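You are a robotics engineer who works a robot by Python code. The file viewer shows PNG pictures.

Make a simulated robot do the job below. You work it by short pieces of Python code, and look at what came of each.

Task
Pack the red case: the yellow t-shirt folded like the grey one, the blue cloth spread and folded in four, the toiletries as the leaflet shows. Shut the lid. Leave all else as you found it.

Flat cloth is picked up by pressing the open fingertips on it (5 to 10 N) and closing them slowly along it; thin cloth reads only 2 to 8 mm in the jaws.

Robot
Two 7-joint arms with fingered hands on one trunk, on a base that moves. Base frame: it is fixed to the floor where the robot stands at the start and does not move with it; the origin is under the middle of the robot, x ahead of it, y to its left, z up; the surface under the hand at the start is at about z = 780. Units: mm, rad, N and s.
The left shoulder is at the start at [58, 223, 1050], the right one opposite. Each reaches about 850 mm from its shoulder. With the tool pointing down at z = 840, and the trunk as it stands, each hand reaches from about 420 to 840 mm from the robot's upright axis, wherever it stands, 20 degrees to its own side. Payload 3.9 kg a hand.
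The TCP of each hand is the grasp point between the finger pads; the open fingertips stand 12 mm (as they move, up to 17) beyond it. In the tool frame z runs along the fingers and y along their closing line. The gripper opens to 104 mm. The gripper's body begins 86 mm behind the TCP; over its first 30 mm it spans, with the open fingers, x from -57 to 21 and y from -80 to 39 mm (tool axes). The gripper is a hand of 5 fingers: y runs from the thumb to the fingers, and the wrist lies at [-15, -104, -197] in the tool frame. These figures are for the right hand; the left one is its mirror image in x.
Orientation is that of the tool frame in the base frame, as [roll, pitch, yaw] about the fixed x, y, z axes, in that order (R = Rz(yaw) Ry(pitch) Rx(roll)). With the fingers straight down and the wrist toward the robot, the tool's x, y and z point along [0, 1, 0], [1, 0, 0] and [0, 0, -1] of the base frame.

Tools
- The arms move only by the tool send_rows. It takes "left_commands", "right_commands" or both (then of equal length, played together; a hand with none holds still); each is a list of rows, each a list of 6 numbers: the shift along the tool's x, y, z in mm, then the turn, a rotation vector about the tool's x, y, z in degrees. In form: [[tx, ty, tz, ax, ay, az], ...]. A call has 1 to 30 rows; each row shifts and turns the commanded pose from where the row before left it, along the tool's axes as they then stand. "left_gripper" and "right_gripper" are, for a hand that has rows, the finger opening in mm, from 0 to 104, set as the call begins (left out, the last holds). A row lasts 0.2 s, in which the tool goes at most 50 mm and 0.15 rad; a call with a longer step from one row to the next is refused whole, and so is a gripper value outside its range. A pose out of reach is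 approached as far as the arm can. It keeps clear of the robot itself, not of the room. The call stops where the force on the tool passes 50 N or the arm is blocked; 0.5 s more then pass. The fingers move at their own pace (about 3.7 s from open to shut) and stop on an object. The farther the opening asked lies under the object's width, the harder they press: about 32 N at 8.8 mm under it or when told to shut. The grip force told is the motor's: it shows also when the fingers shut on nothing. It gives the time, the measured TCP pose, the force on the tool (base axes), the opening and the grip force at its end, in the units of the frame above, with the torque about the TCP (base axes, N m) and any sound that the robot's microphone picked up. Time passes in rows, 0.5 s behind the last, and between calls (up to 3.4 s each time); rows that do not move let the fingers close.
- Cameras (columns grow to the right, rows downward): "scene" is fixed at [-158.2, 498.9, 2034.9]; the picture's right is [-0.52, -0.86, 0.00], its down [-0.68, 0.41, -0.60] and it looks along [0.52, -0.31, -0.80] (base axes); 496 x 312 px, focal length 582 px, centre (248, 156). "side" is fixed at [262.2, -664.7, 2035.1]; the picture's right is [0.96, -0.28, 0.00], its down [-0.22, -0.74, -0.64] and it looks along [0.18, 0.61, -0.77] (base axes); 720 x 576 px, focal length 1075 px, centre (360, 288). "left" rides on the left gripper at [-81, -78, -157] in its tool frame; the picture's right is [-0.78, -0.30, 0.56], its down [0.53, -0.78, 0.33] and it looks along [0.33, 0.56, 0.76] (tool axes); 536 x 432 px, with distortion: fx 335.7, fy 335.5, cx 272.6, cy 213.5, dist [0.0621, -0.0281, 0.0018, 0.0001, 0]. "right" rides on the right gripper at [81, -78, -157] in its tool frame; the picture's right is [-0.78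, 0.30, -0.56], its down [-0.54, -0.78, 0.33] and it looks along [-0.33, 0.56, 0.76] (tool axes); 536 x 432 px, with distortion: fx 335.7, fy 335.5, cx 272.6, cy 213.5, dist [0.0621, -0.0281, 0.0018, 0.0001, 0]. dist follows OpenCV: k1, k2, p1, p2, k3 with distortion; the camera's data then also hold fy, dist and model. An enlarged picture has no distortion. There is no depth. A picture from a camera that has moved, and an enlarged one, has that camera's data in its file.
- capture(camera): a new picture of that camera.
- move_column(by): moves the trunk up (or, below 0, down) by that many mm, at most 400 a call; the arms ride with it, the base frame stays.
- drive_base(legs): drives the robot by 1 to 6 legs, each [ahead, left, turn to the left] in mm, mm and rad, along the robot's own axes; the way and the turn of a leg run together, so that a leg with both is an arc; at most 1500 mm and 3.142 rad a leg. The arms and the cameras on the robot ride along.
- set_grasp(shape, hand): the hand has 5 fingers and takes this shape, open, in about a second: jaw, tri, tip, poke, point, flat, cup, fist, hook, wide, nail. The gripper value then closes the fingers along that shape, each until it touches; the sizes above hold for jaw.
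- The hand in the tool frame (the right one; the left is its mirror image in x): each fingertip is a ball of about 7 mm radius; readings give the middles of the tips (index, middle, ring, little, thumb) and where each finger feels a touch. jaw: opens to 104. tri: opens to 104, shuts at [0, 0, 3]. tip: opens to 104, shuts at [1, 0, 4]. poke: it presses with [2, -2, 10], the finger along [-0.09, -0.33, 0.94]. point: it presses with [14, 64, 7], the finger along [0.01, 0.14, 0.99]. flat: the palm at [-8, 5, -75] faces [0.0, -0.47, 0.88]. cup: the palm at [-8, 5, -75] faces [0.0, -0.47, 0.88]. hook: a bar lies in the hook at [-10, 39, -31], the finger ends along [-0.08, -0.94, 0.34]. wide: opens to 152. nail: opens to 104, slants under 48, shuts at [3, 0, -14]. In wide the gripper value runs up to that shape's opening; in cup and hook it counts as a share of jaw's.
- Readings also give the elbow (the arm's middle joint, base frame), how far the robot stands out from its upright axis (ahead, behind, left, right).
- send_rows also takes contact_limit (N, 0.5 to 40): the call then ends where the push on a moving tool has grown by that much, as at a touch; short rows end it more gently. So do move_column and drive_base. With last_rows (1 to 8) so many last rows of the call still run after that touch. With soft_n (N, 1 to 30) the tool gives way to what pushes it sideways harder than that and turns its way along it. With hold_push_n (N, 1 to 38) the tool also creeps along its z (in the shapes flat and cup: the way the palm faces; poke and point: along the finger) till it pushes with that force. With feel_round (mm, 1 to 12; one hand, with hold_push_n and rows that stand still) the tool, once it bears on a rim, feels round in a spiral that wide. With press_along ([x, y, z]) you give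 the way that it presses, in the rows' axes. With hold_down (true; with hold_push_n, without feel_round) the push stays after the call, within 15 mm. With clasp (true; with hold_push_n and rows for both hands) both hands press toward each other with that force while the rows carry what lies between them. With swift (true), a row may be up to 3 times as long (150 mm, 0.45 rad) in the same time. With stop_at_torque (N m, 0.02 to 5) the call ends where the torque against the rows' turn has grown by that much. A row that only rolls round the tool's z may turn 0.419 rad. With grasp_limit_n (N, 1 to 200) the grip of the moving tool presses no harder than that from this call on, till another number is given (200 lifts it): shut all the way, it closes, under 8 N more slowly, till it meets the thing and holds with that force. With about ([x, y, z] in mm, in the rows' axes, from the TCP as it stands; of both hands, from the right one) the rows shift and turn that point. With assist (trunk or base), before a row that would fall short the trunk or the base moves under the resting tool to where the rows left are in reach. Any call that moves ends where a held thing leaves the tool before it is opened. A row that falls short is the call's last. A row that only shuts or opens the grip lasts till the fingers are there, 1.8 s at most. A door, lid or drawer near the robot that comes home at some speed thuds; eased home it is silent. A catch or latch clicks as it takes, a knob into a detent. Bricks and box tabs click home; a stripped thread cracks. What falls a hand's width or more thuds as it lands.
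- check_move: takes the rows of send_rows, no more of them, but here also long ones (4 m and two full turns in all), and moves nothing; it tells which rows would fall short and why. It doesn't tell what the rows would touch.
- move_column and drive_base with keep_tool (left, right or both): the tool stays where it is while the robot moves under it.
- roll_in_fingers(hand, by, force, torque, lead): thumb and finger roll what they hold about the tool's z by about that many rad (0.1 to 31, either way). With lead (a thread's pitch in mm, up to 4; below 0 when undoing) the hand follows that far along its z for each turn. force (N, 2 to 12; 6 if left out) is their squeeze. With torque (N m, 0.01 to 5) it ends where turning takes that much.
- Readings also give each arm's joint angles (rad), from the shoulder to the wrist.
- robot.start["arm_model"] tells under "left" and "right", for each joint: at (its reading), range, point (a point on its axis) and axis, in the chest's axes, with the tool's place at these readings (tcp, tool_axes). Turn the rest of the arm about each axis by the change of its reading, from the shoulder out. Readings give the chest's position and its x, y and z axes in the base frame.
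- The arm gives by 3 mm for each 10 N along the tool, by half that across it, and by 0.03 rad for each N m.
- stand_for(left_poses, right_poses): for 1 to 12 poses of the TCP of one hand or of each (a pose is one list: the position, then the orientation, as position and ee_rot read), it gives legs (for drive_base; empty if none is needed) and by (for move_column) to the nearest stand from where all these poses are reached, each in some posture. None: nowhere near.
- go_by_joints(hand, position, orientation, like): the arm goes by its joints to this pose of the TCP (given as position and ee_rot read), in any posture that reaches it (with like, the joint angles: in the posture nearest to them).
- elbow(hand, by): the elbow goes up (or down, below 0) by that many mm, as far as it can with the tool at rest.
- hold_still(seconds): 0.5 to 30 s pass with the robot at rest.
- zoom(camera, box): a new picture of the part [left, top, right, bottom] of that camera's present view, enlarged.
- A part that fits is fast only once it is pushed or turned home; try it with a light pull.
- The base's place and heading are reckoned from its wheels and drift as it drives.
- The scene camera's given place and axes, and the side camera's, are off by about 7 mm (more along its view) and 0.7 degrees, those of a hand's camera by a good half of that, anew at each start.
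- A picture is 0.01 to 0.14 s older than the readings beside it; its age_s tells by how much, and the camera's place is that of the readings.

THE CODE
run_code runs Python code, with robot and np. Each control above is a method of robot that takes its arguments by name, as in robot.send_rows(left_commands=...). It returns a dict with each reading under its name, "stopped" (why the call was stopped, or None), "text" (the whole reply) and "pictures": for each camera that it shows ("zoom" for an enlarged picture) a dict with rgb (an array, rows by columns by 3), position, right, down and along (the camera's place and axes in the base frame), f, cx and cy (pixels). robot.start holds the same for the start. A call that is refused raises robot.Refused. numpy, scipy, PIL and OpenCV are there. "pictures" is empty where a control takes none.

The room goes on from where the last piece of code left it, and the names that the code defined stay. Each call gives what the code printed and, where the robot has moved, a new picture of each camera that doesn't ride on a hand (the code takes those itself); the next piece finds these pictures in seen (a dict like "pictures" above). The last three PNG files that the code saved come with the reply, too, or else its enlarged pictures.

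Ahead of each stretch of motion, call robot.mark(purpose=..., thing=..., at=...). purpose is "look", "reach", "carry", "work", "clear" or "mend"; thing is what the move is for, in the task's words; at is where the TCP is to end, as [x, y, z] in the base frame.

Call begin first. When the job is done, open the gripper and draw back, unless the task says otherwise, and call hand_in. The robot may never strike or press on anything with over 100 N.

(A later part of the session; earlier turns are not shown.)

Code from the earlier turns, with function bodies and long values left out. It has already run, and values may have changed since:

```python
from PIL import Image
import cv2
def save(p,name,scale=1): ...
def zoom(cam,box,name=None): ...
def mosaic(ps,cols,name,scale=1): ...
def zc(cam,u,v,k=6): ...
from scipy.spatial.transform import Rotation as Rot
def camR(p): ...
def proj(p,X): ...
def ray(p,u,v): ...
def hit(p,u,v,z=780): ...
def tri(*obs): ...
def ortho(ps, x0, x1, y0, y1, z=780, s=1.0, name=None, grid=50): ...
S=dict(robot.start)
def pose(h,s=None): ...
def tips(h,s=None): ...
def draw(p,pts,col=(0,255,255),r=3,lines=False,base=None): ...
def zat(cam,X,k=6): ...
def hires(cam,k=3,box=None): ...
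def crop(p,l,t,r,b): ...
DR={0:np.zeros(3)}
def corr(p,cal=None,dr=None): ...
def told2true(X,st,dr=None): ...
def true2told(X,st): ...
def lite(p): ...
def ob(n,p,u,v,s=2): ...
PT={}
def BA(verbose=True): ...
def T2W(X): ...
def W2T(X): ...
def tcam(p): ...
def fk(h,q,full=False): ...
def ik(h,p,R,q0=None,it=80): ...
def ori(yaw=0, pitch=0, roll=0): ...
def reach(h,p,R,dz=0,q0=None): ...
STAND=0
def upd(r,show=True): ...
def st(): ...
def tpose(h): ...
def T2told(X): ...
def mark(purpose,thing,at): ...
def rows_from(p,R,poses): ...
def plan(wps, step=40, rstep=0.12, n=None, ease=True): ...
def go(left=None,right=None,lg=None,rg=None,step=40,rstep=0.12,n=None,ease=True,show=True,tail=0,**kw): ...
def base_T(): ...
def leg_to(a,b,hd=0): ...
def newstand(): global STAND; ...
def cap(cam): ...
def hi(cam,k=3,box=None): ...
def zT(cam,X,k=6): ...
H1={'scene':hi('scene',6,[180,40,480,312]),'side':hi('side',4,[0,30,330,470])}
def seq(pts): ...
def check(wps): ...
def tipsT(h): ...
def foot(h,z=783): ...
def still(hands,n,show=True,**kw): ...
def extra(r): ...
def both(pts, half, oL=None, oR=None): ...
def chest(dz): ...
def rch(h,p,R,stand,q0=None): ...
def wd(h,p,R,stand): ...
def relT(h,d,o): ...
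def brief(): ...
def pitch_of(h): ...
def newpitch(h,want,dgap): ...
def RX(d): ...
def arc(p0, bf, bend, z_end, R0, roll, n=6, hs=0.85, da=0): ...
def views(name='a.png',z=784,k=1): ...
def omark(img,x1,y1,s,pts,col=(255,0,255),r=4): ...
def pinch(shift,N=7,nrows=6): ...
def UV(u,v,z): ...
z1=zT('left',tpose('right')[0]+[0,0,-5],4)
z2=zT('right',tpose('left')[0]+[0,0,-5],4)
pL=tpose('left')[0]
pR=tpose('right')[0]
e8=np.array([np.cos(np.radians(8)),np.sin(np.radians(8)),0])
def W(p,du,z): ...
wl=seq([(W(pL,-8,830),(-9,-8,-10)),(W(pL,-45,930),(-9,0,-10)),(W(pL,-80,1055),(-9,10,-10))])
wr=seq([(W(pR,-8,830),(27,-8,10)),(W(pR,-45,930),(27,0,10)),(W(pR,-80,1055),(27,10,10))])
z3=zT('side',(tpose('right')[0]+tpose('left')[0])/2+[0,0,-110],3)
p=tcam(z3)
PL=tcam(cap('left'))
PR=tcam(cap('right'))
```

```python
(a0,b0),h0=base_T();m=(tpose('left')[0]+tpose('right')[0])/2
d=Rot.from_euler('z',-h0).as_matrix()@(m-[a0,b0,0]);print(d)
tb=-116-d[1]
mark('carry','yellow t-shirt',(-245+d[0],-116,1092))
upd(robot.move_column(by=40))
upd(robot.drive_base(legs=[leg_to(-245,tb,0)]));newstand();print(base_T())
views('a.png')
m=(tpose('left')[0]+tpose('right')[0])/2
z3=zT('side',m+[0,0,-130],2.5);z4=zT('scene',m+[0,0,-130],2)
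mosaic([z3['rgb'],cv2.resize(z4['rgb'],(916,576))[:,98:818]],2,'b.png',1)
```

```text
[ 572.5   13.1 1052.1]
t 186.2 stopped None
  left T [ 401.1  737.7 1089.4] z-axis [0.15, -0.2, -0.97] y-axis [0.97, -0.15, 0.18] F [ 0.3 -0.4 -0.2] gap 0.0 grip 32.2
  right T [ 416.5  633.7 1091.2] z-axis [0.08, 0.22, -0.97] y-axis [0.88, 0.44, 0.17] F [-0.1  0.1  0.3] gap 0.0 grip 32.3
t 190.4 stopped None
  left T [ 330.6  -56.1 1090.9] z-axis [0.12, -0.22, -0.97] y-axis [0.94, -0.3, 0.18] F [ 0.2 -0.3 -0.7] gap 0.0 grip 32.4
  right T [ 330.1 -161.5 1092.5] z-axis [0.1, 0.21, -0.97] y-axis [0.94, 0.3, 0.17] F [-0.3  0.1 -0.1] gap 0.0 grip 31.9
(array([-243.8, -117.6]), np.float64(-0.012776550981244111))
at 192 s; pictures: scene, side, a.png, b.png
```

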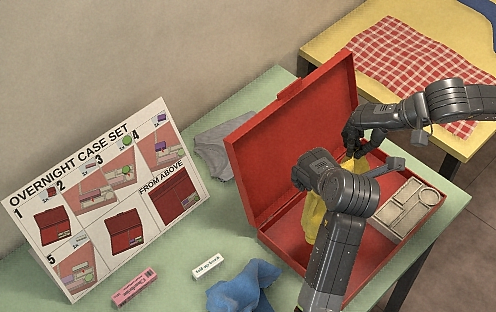

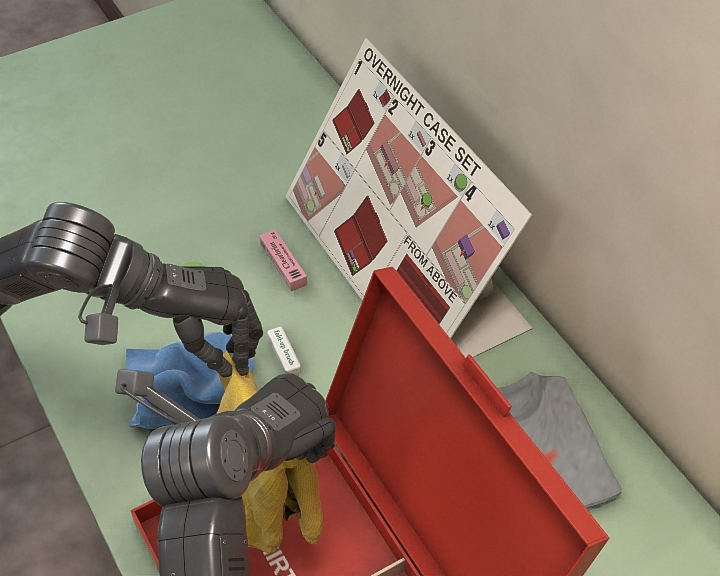

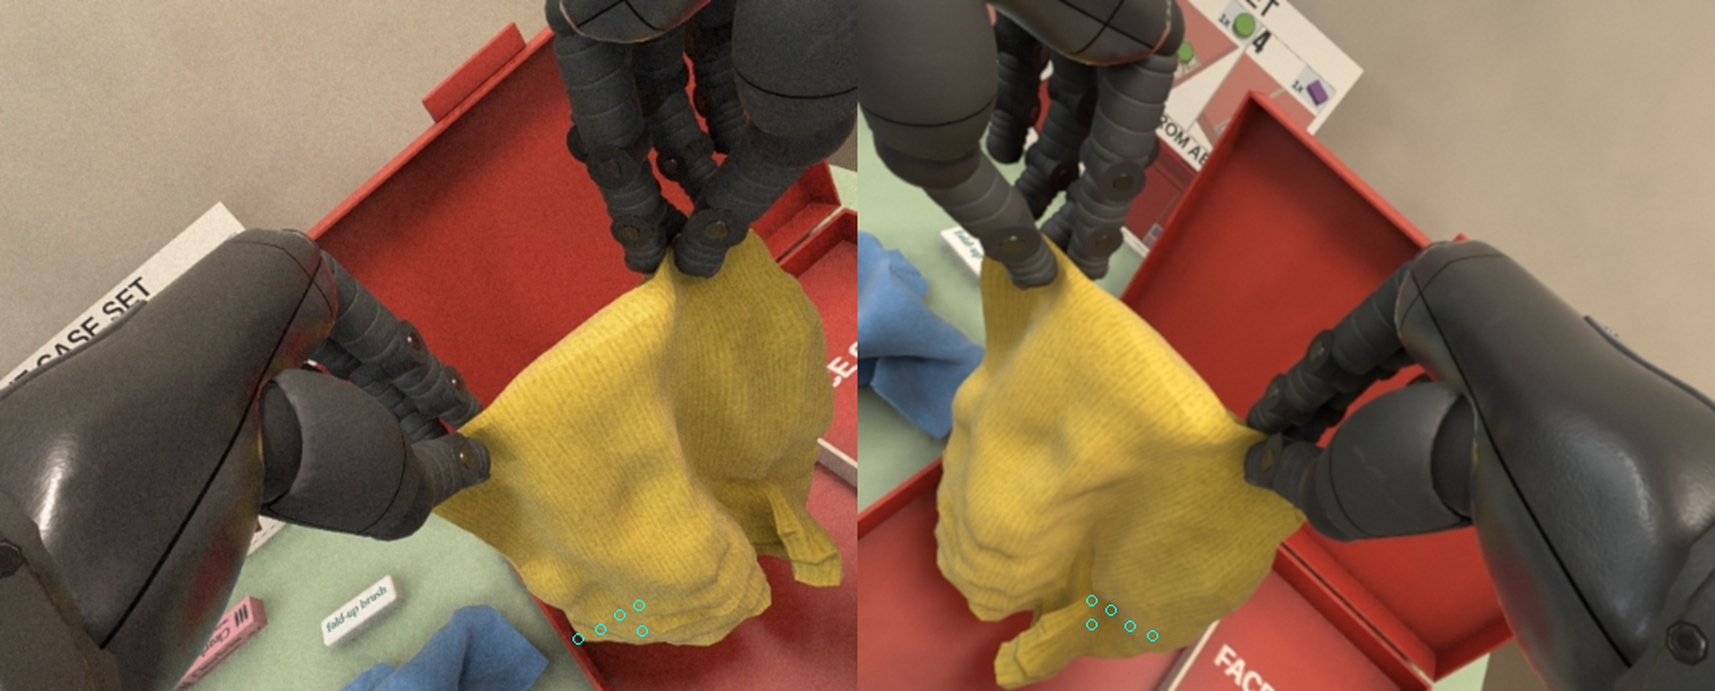

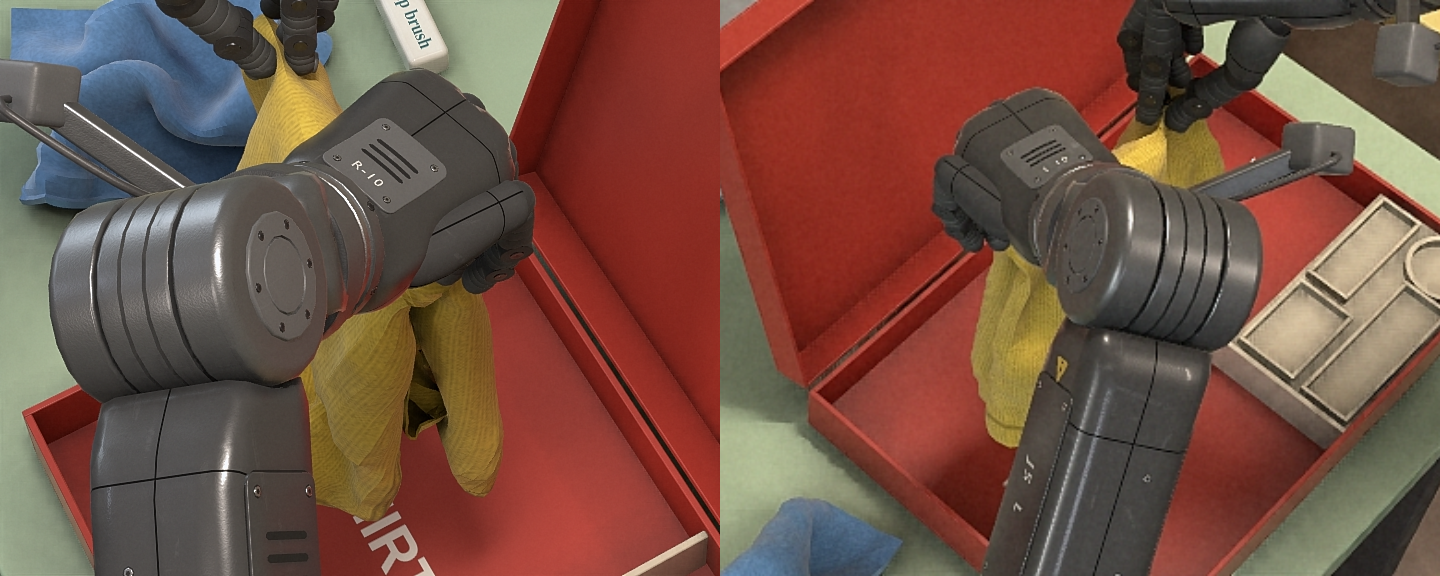

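```python
T=np.vstack([tipsT('left'),tipsT('right')])
A=draw(tcam(z3),T);B=draw(tcam(z4),T)
mosaic([A,cv2.resize(B,(916,576))[:,98:818]],2,'a.png',1.2)
print(STAND,PT.keys(),DR)
```

```text
6 dict_keys(['Hletter', 'Lix0', 'Lth0', 'Rix0', 'Rth0', 'Ttop', 'a2', 'a3', 'a5', 'baseBL', 'baseBR', 'blueC', 'g4', 'g5', 'leafTL', 'leafTR', 'lidLback', 'lidLrim', 'lidRback', 'lidRrim', 'p1TL', 'p4TR', 'pinkBR', 'standBR', 'ytab', 'Rth1', 'blueA', 'blueB', 'colL', 'colR', 'leafBL', 'leafBR', 'pinkBL', 'pinkFL', 'pinkFR', 'purBL', 'purBR', 'purFR', 'st1', 'st2', 'st3', 'st4', 'st5']) {0: array([0., 0., 0.]), 1: array([1. , 0.1, 0. ]), 2: array([0.9, 0.7, 0. ]), 3: array([0.8, 1.1, 0. ]), 4: array([1.1, 1.4, 0. ]), 5: array([1.6, 0.4, 0. ]), 6: array([7.7, 1. , 0. ])}
at 192 s; pictures: a.png
```

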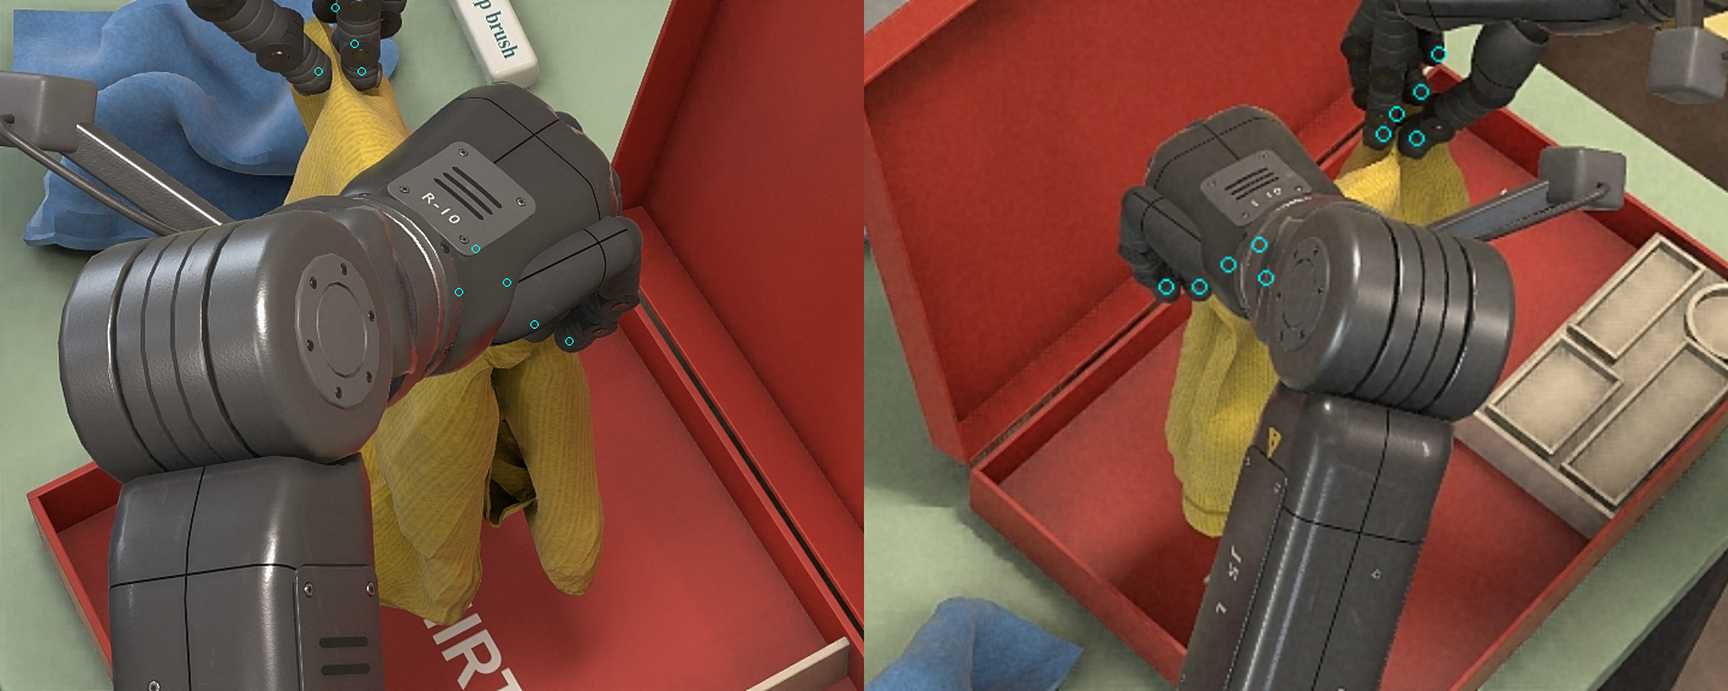

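```python
A=ortho(tcam(H1['scene']),150,480,-440,20,z=818,s=2,grid=50);B=ortho(tcam(H1['side']),150,480,-440,20,z=818,s=2,grid=50)
Image.fromarray(np.hstack([A,B])).save('a.png')
p=tcam(z3);q=tcam(z4)
print('chest R tip',[hit(p,575/1.2,594/1.2,z).round(0).tolist() for z in(860,870,880)])
print('hem R',[hit(p,450/1.2,622/1.2,z).round(0).tolist() for z in(860,870,880)])
```

```text
chest R tip [[351.0, -178.0, 860.0], [349.0, -183.0, 870.0], [347.0, -187.0, 880.0]]
hem R [[303.0, -164.0, 860.0], [301.0, -169.0, 870.0], [299.0, -173.0, 880.0]]
at 192 s; pictures: a.png
```

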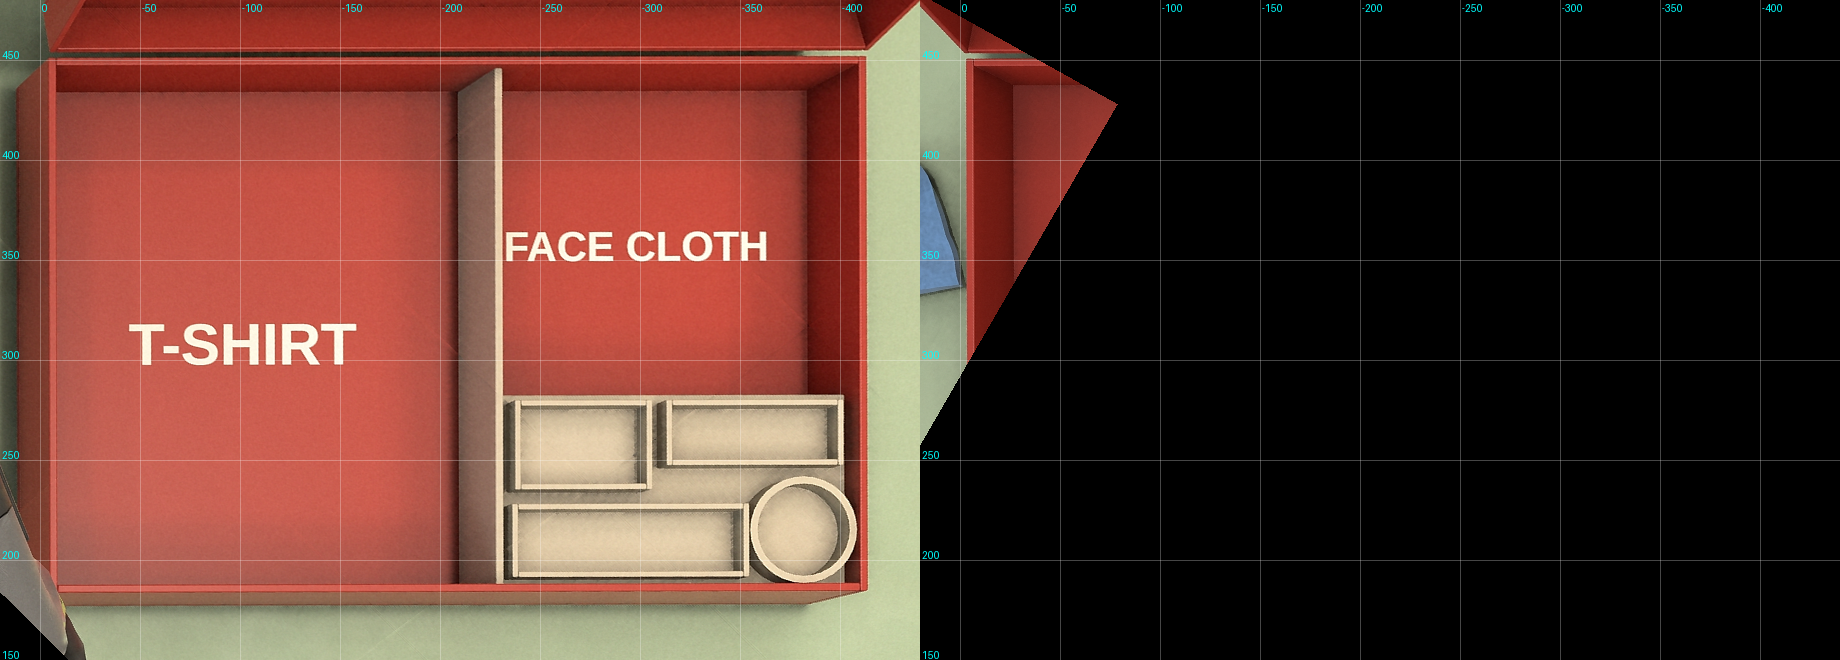

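```python
def pair(pts,bm=-115,half=53,yw=18,rl=10):
    return dict(left=seq([((a,bm+half,z),(-yw,pt,-rl)) for a,z,pt in pts]),right=seq([((a,bm-half,z),(yw,pt,rl)) for a,z,pt in pts]))
w=pair([(385,1062,12),(412,1028,15),(405,1006,16),(380,982,18),(345,952,20)])
check(pair([(385,1062,12),(412,1028,15),(405,1006,16),(380,982,18),(345,952,20),(260,870,18),(218,816,10)]))
mark('carry','yellow t-shirt',(218,-115,816))
go(**w,step=16)
views('a.png')
m=np.array([400,-115,830])
z3=zT('side',m,2.5);z4=zT('scene',m,2.5)
mosaic([z3['rgb'],cv2.resize(z4['rgb'],(916,576))[:,98:818]],2,'b.png',1.2)
```

```text
every row is in reach
t 195.5 stopped None
  left T [344.9 -63.6 952. ] z-axis [0.27, -0.27, -0.93] y-axis [0.89, -0.29, 0.34] F [ 0.6 -0.5 -0.2] gap 0.0 grip 32.0
  right T [ 344.7 -169.8  952.2] z-axis [0.26, 0.27, -0.93] y-axis [0.9, 0.29, 0.34] F [0.1 0.2 0.4] gap 0.0 grip 31.6
  rows 16 err {'left': [-0.1, -1.6, 0.0], 'right': [-0.3, -1.8, 0.2]}
at 196 s; pictures: scene, side, a.png, b.png
```

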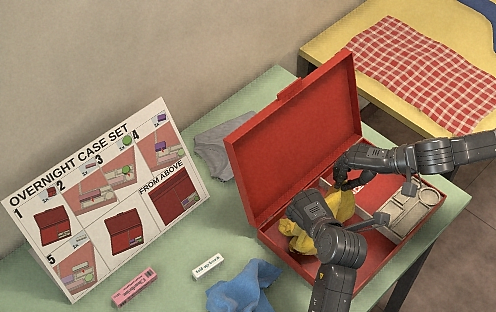

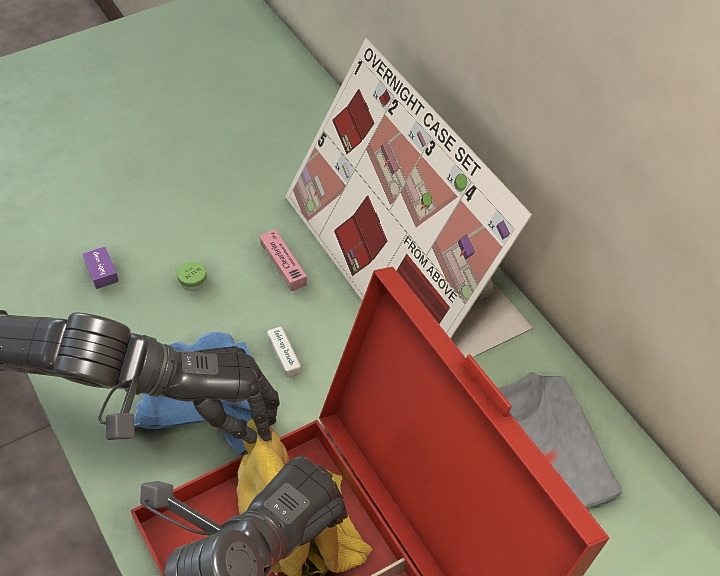

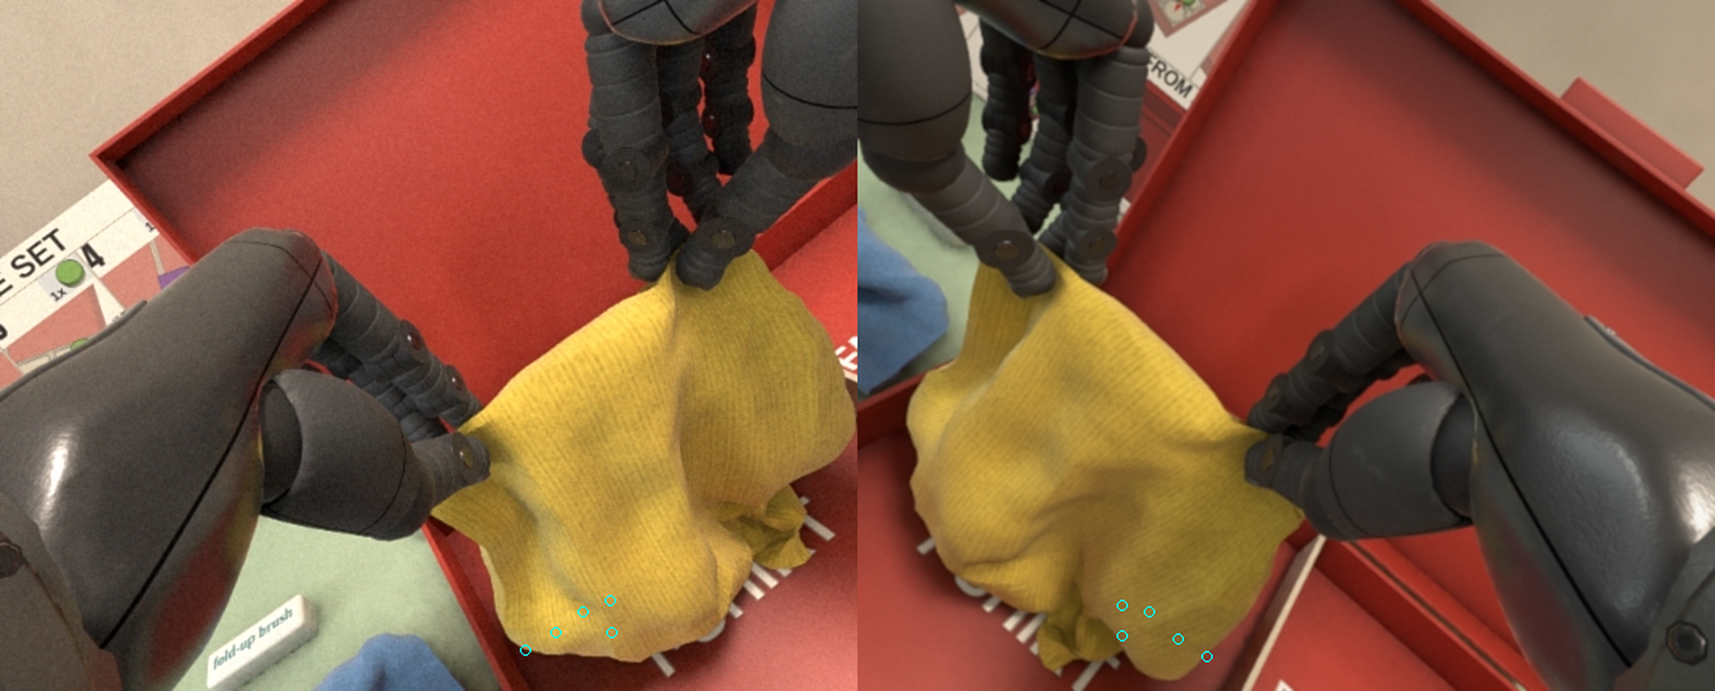

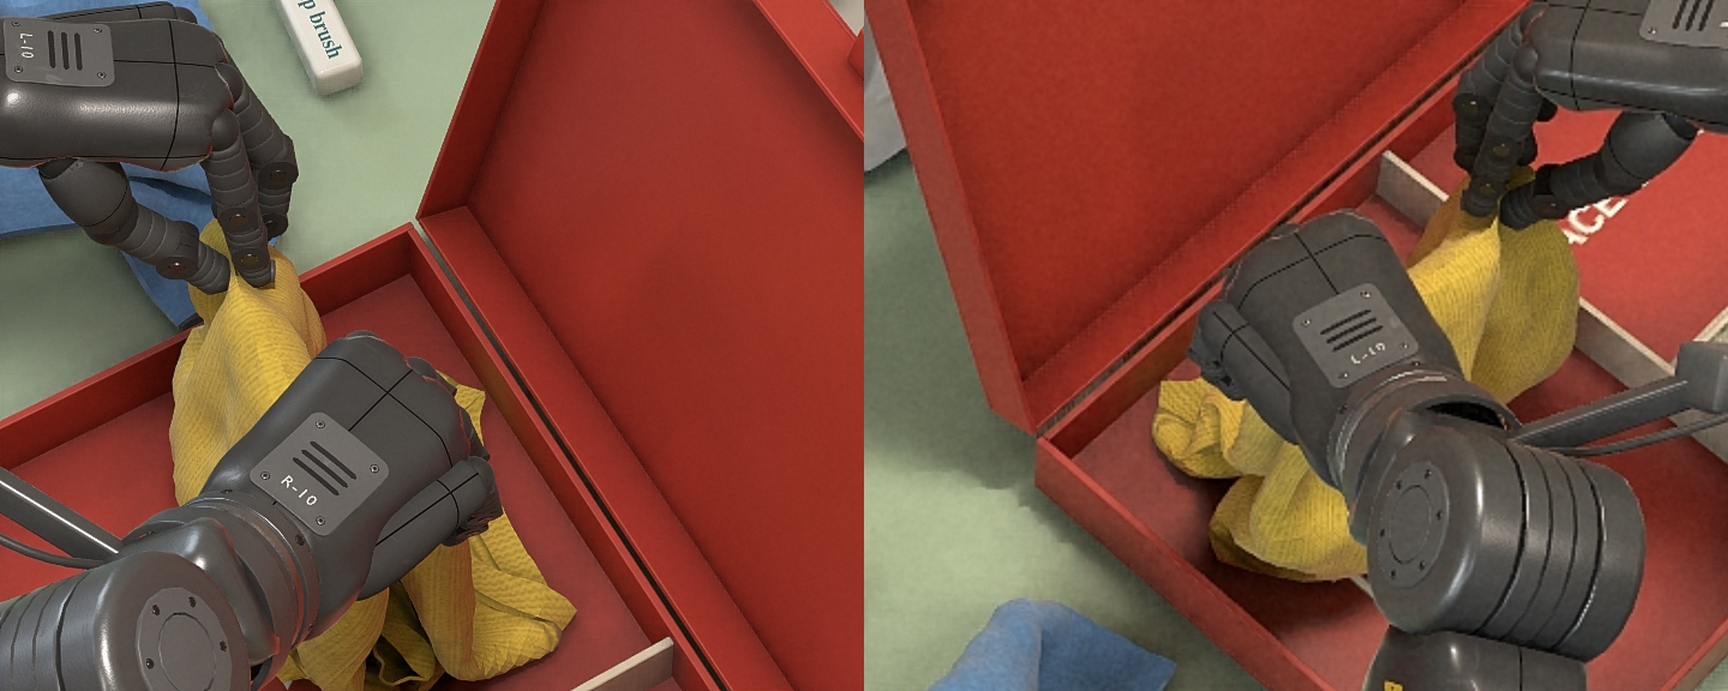

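```python
w=pair([(290,912,20),(245,868,18),(219,825,11)],bm=-116)
go(**w,step=16)
views('a.png')
m=np.array([330,-115,800])
z3=zT('side',m,2.5);z4=zT('scene',m,2.5)
mosaic([z3['rgb'],cv2.resize(z4['rgb'],(916,576))[:,98:818]],2,'b.png',1.2)
```

```text
t 198.9 stopped None
  left T [219.2 -62.4 824.8] z-axis [0.13, -0.23, -0.97] y-axis [0.93, -0.3, 0.2] F [ 0.  -0.5  0.1] gap 0.0 grip 32.1
  right T [ 219.7 -169.   823.9] z-axis [0.13, 0.22, -0.97] y-axis [0.93, 0.31, 0.2] F [0.  0.5 0.6] gap 0.0 grip 32.6
  rows 14 err {'left': [0.2, 0.6, -0.2], 'right': [0.7, -0.0, -1.1]}
at 199 s; pictures: scene, side, a.png, b.png
```

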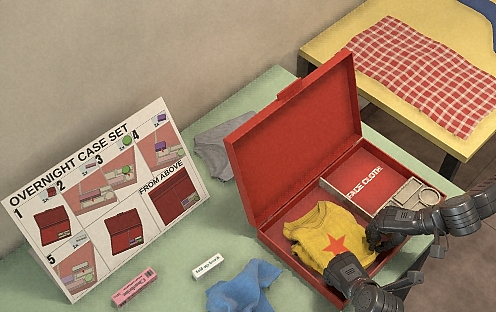

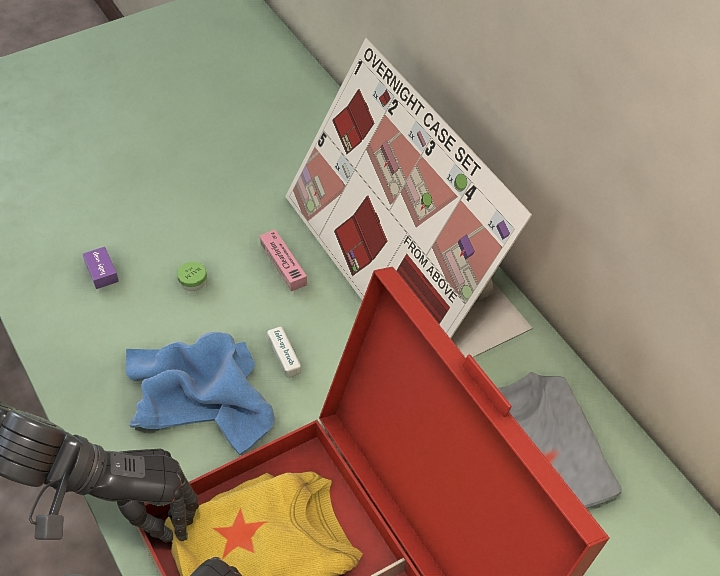

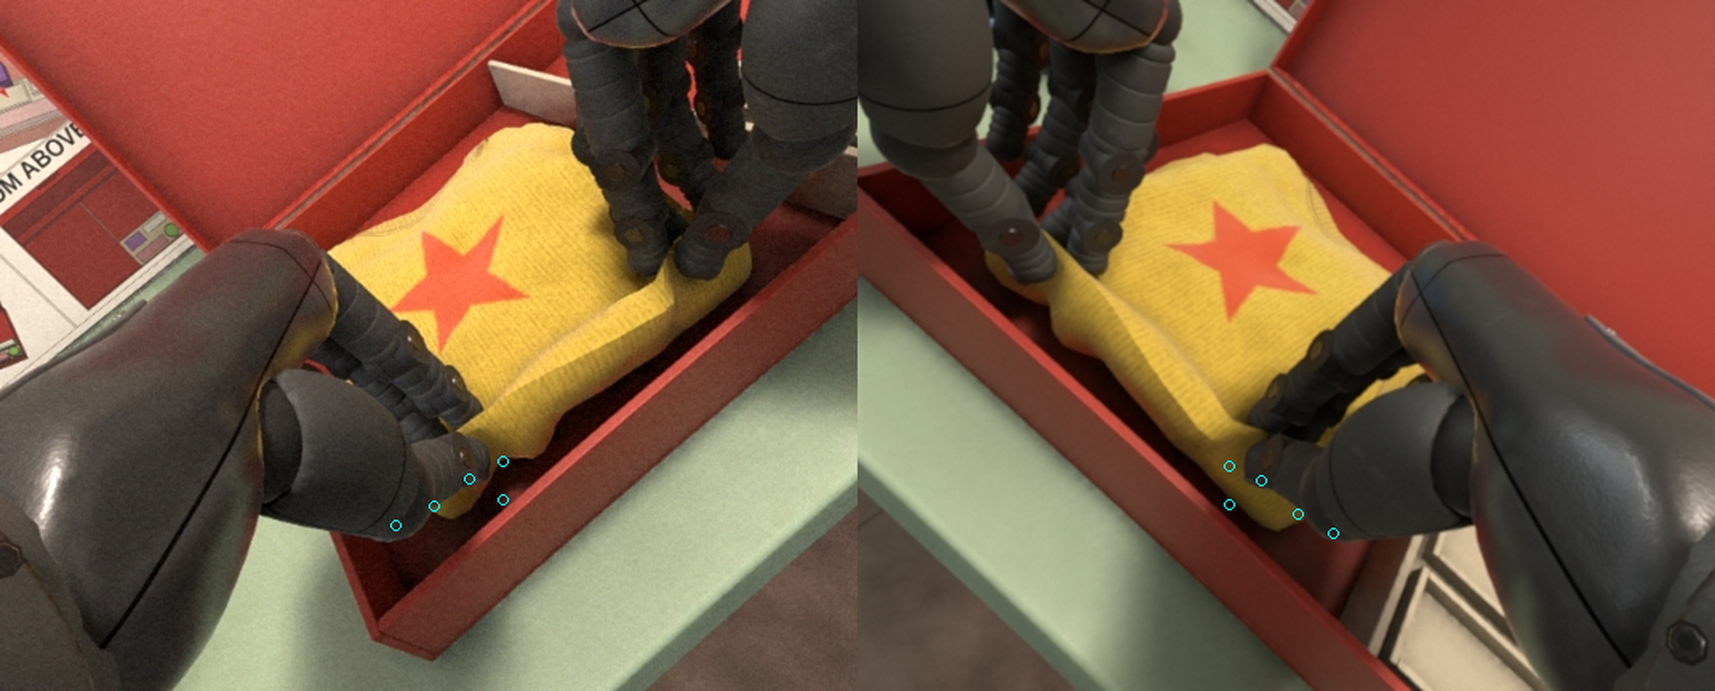

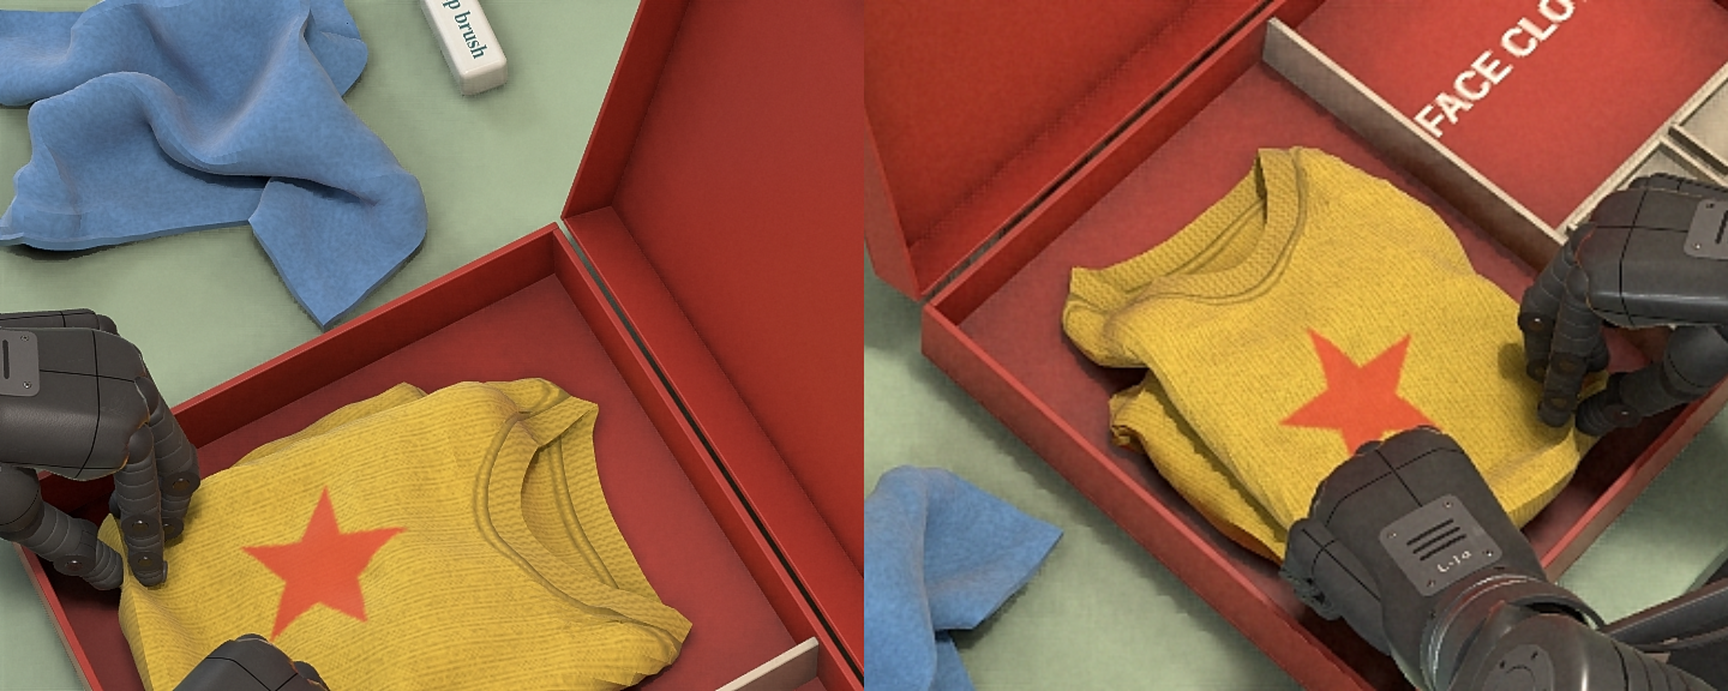

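```python
mark('clear','yellow t-shirt',(215,-116,900))
go(**pair([(216,823,11)],bm=-116),lg=26,rg=26,n=4,ease=False,show=False)
go(**pair([(213,850,10),(222,905,6)],bm=-116,half=58),step=20)
views('a.png')
m=np.array([320,-115,800])
z3=zT('side',m,2.5);z4=zT('scene',m,2.5)
mosaic([z3['rgb'],cv2.resize(z4['rgb'],(916,576))[:,98:818]],2,'b.png',1.2)
PL=tcam(cap('left'));PR=tcam(cap('right'))
A=ortho(PL,160,470,-260,20,z=805,s=2.2);B=ortho(PR,160,470,-260,20,z=805,s=2.2);C=ortho(tcam(z4),160,470,-260,20,z=805,s=2.2)
Image.fromarray(np.hstack([A,B,C])).save('c.png')
```

```text
t 202.9 stopped None
  left T [222.  -57.8 905.3] z-axis [0.04, -0.19, -0.98] y-axis [0.94, -0.31, 0.1] F [0.6 0.1 0. ] gap 25.0 grip 0.1
  right T [ 222.1 -174.2  905.3] z-axis [0.05, 0.2, -0.98] y-axis [0.95, 0.3, 0.1] F [-0.2  0.2  0.1] gap 27.2 grip 0.0
  rows 7 err {'left': [0.0, 0.2, 0.3], 'right': [0.1, -0.2, 0.3]}
at 203 s; pictures: scene, side, a.png, b.png, c.png
```

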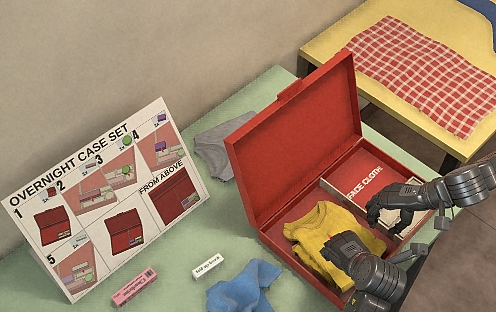

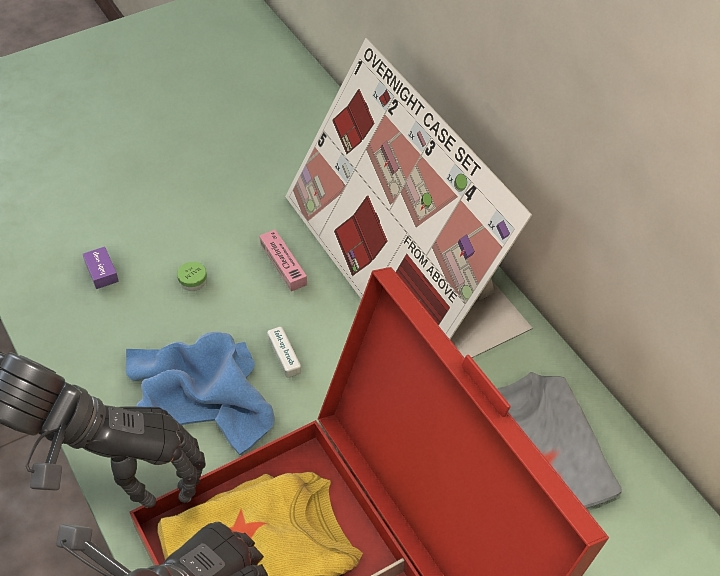

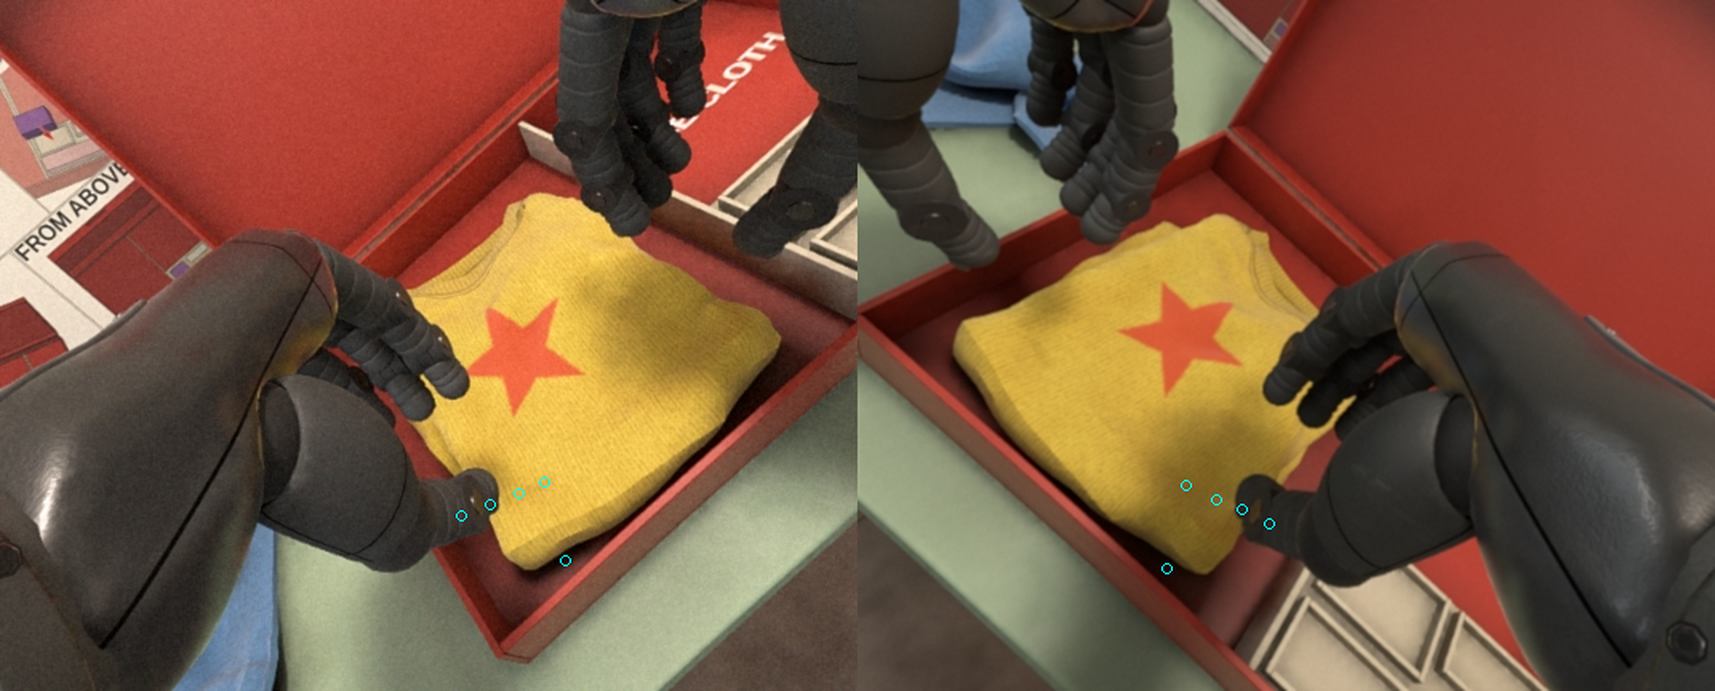

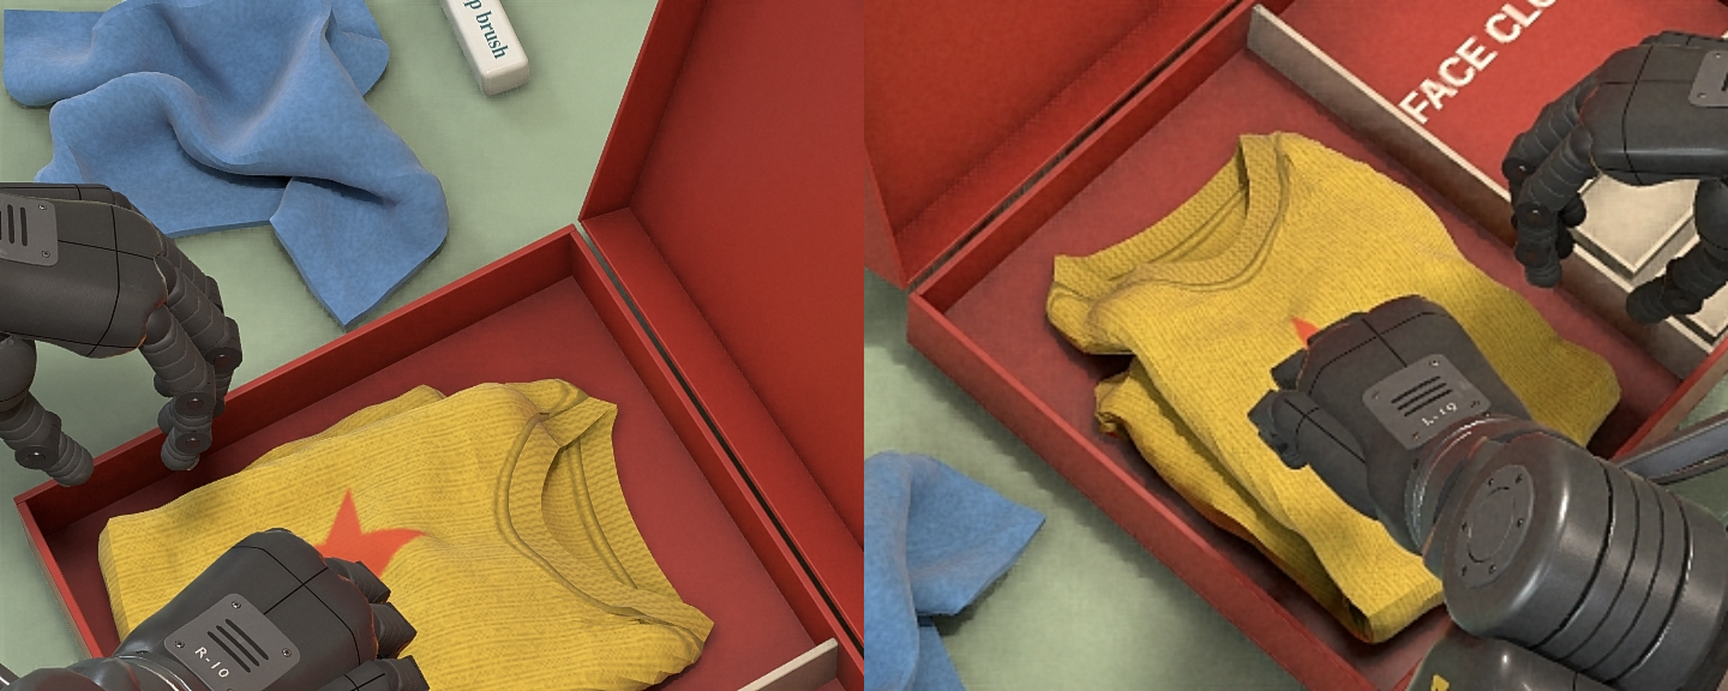

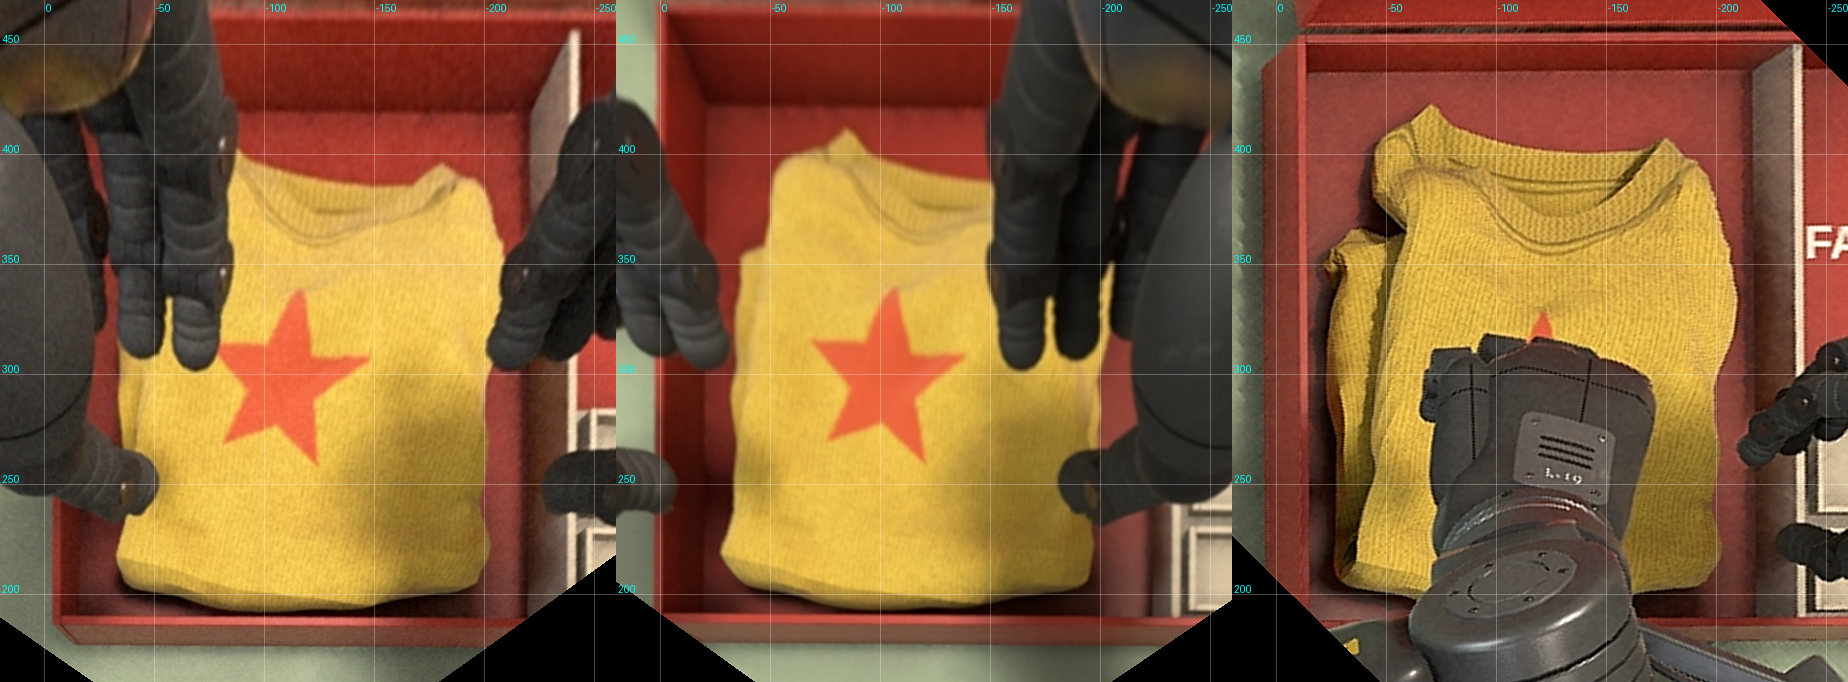

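```python
ps=tcam(z3);pc=tcam(z4)
print('star top',tri((ps,350/1.2,490/1.2),(PL,*proj(PL,np.array([280-0,0,0])) ) ) if 0 else '')
# star tips from ortho coordinates
def o2(p,a,b,z=805): return (p,*proj(p,np.array([a,b,z])))
print('star top',tri(o2(PL,339,-117),o2(PR,339,-107),o2(pc,329,-121)))
print('star right',tri(o2(PL,308,-149),o2(PR,308,-140)))
print('star bottom right',tri(o2(PL,258,-125),o2(PR,259,-121)))
zb=zT('side',np.array([335,140,790]),4);save(zb,'a.png',2)
A=ortho(tcam(zb),200,480,-20,300,z=790,s=3,grid=50);B=ortho(tcam(H1['scene']),200,480,-20,300,z=790,s=3,grid=50)
Image.fromarray(np.hstack([A,B])).save('b.png')
```

```text
star top 
star top (array([ 322.9, -111.9,  824. ]), array([2.1, 1.5, 0.8]))
star right (array([ 288.2, -141.4,  832. ]), array([0.1, 0.1]))
star bottom right (array([ 251.5, -122.6,  817.8]), array([0.4, 0.4]))
at 203 s; pictures: a.png, b.png
```

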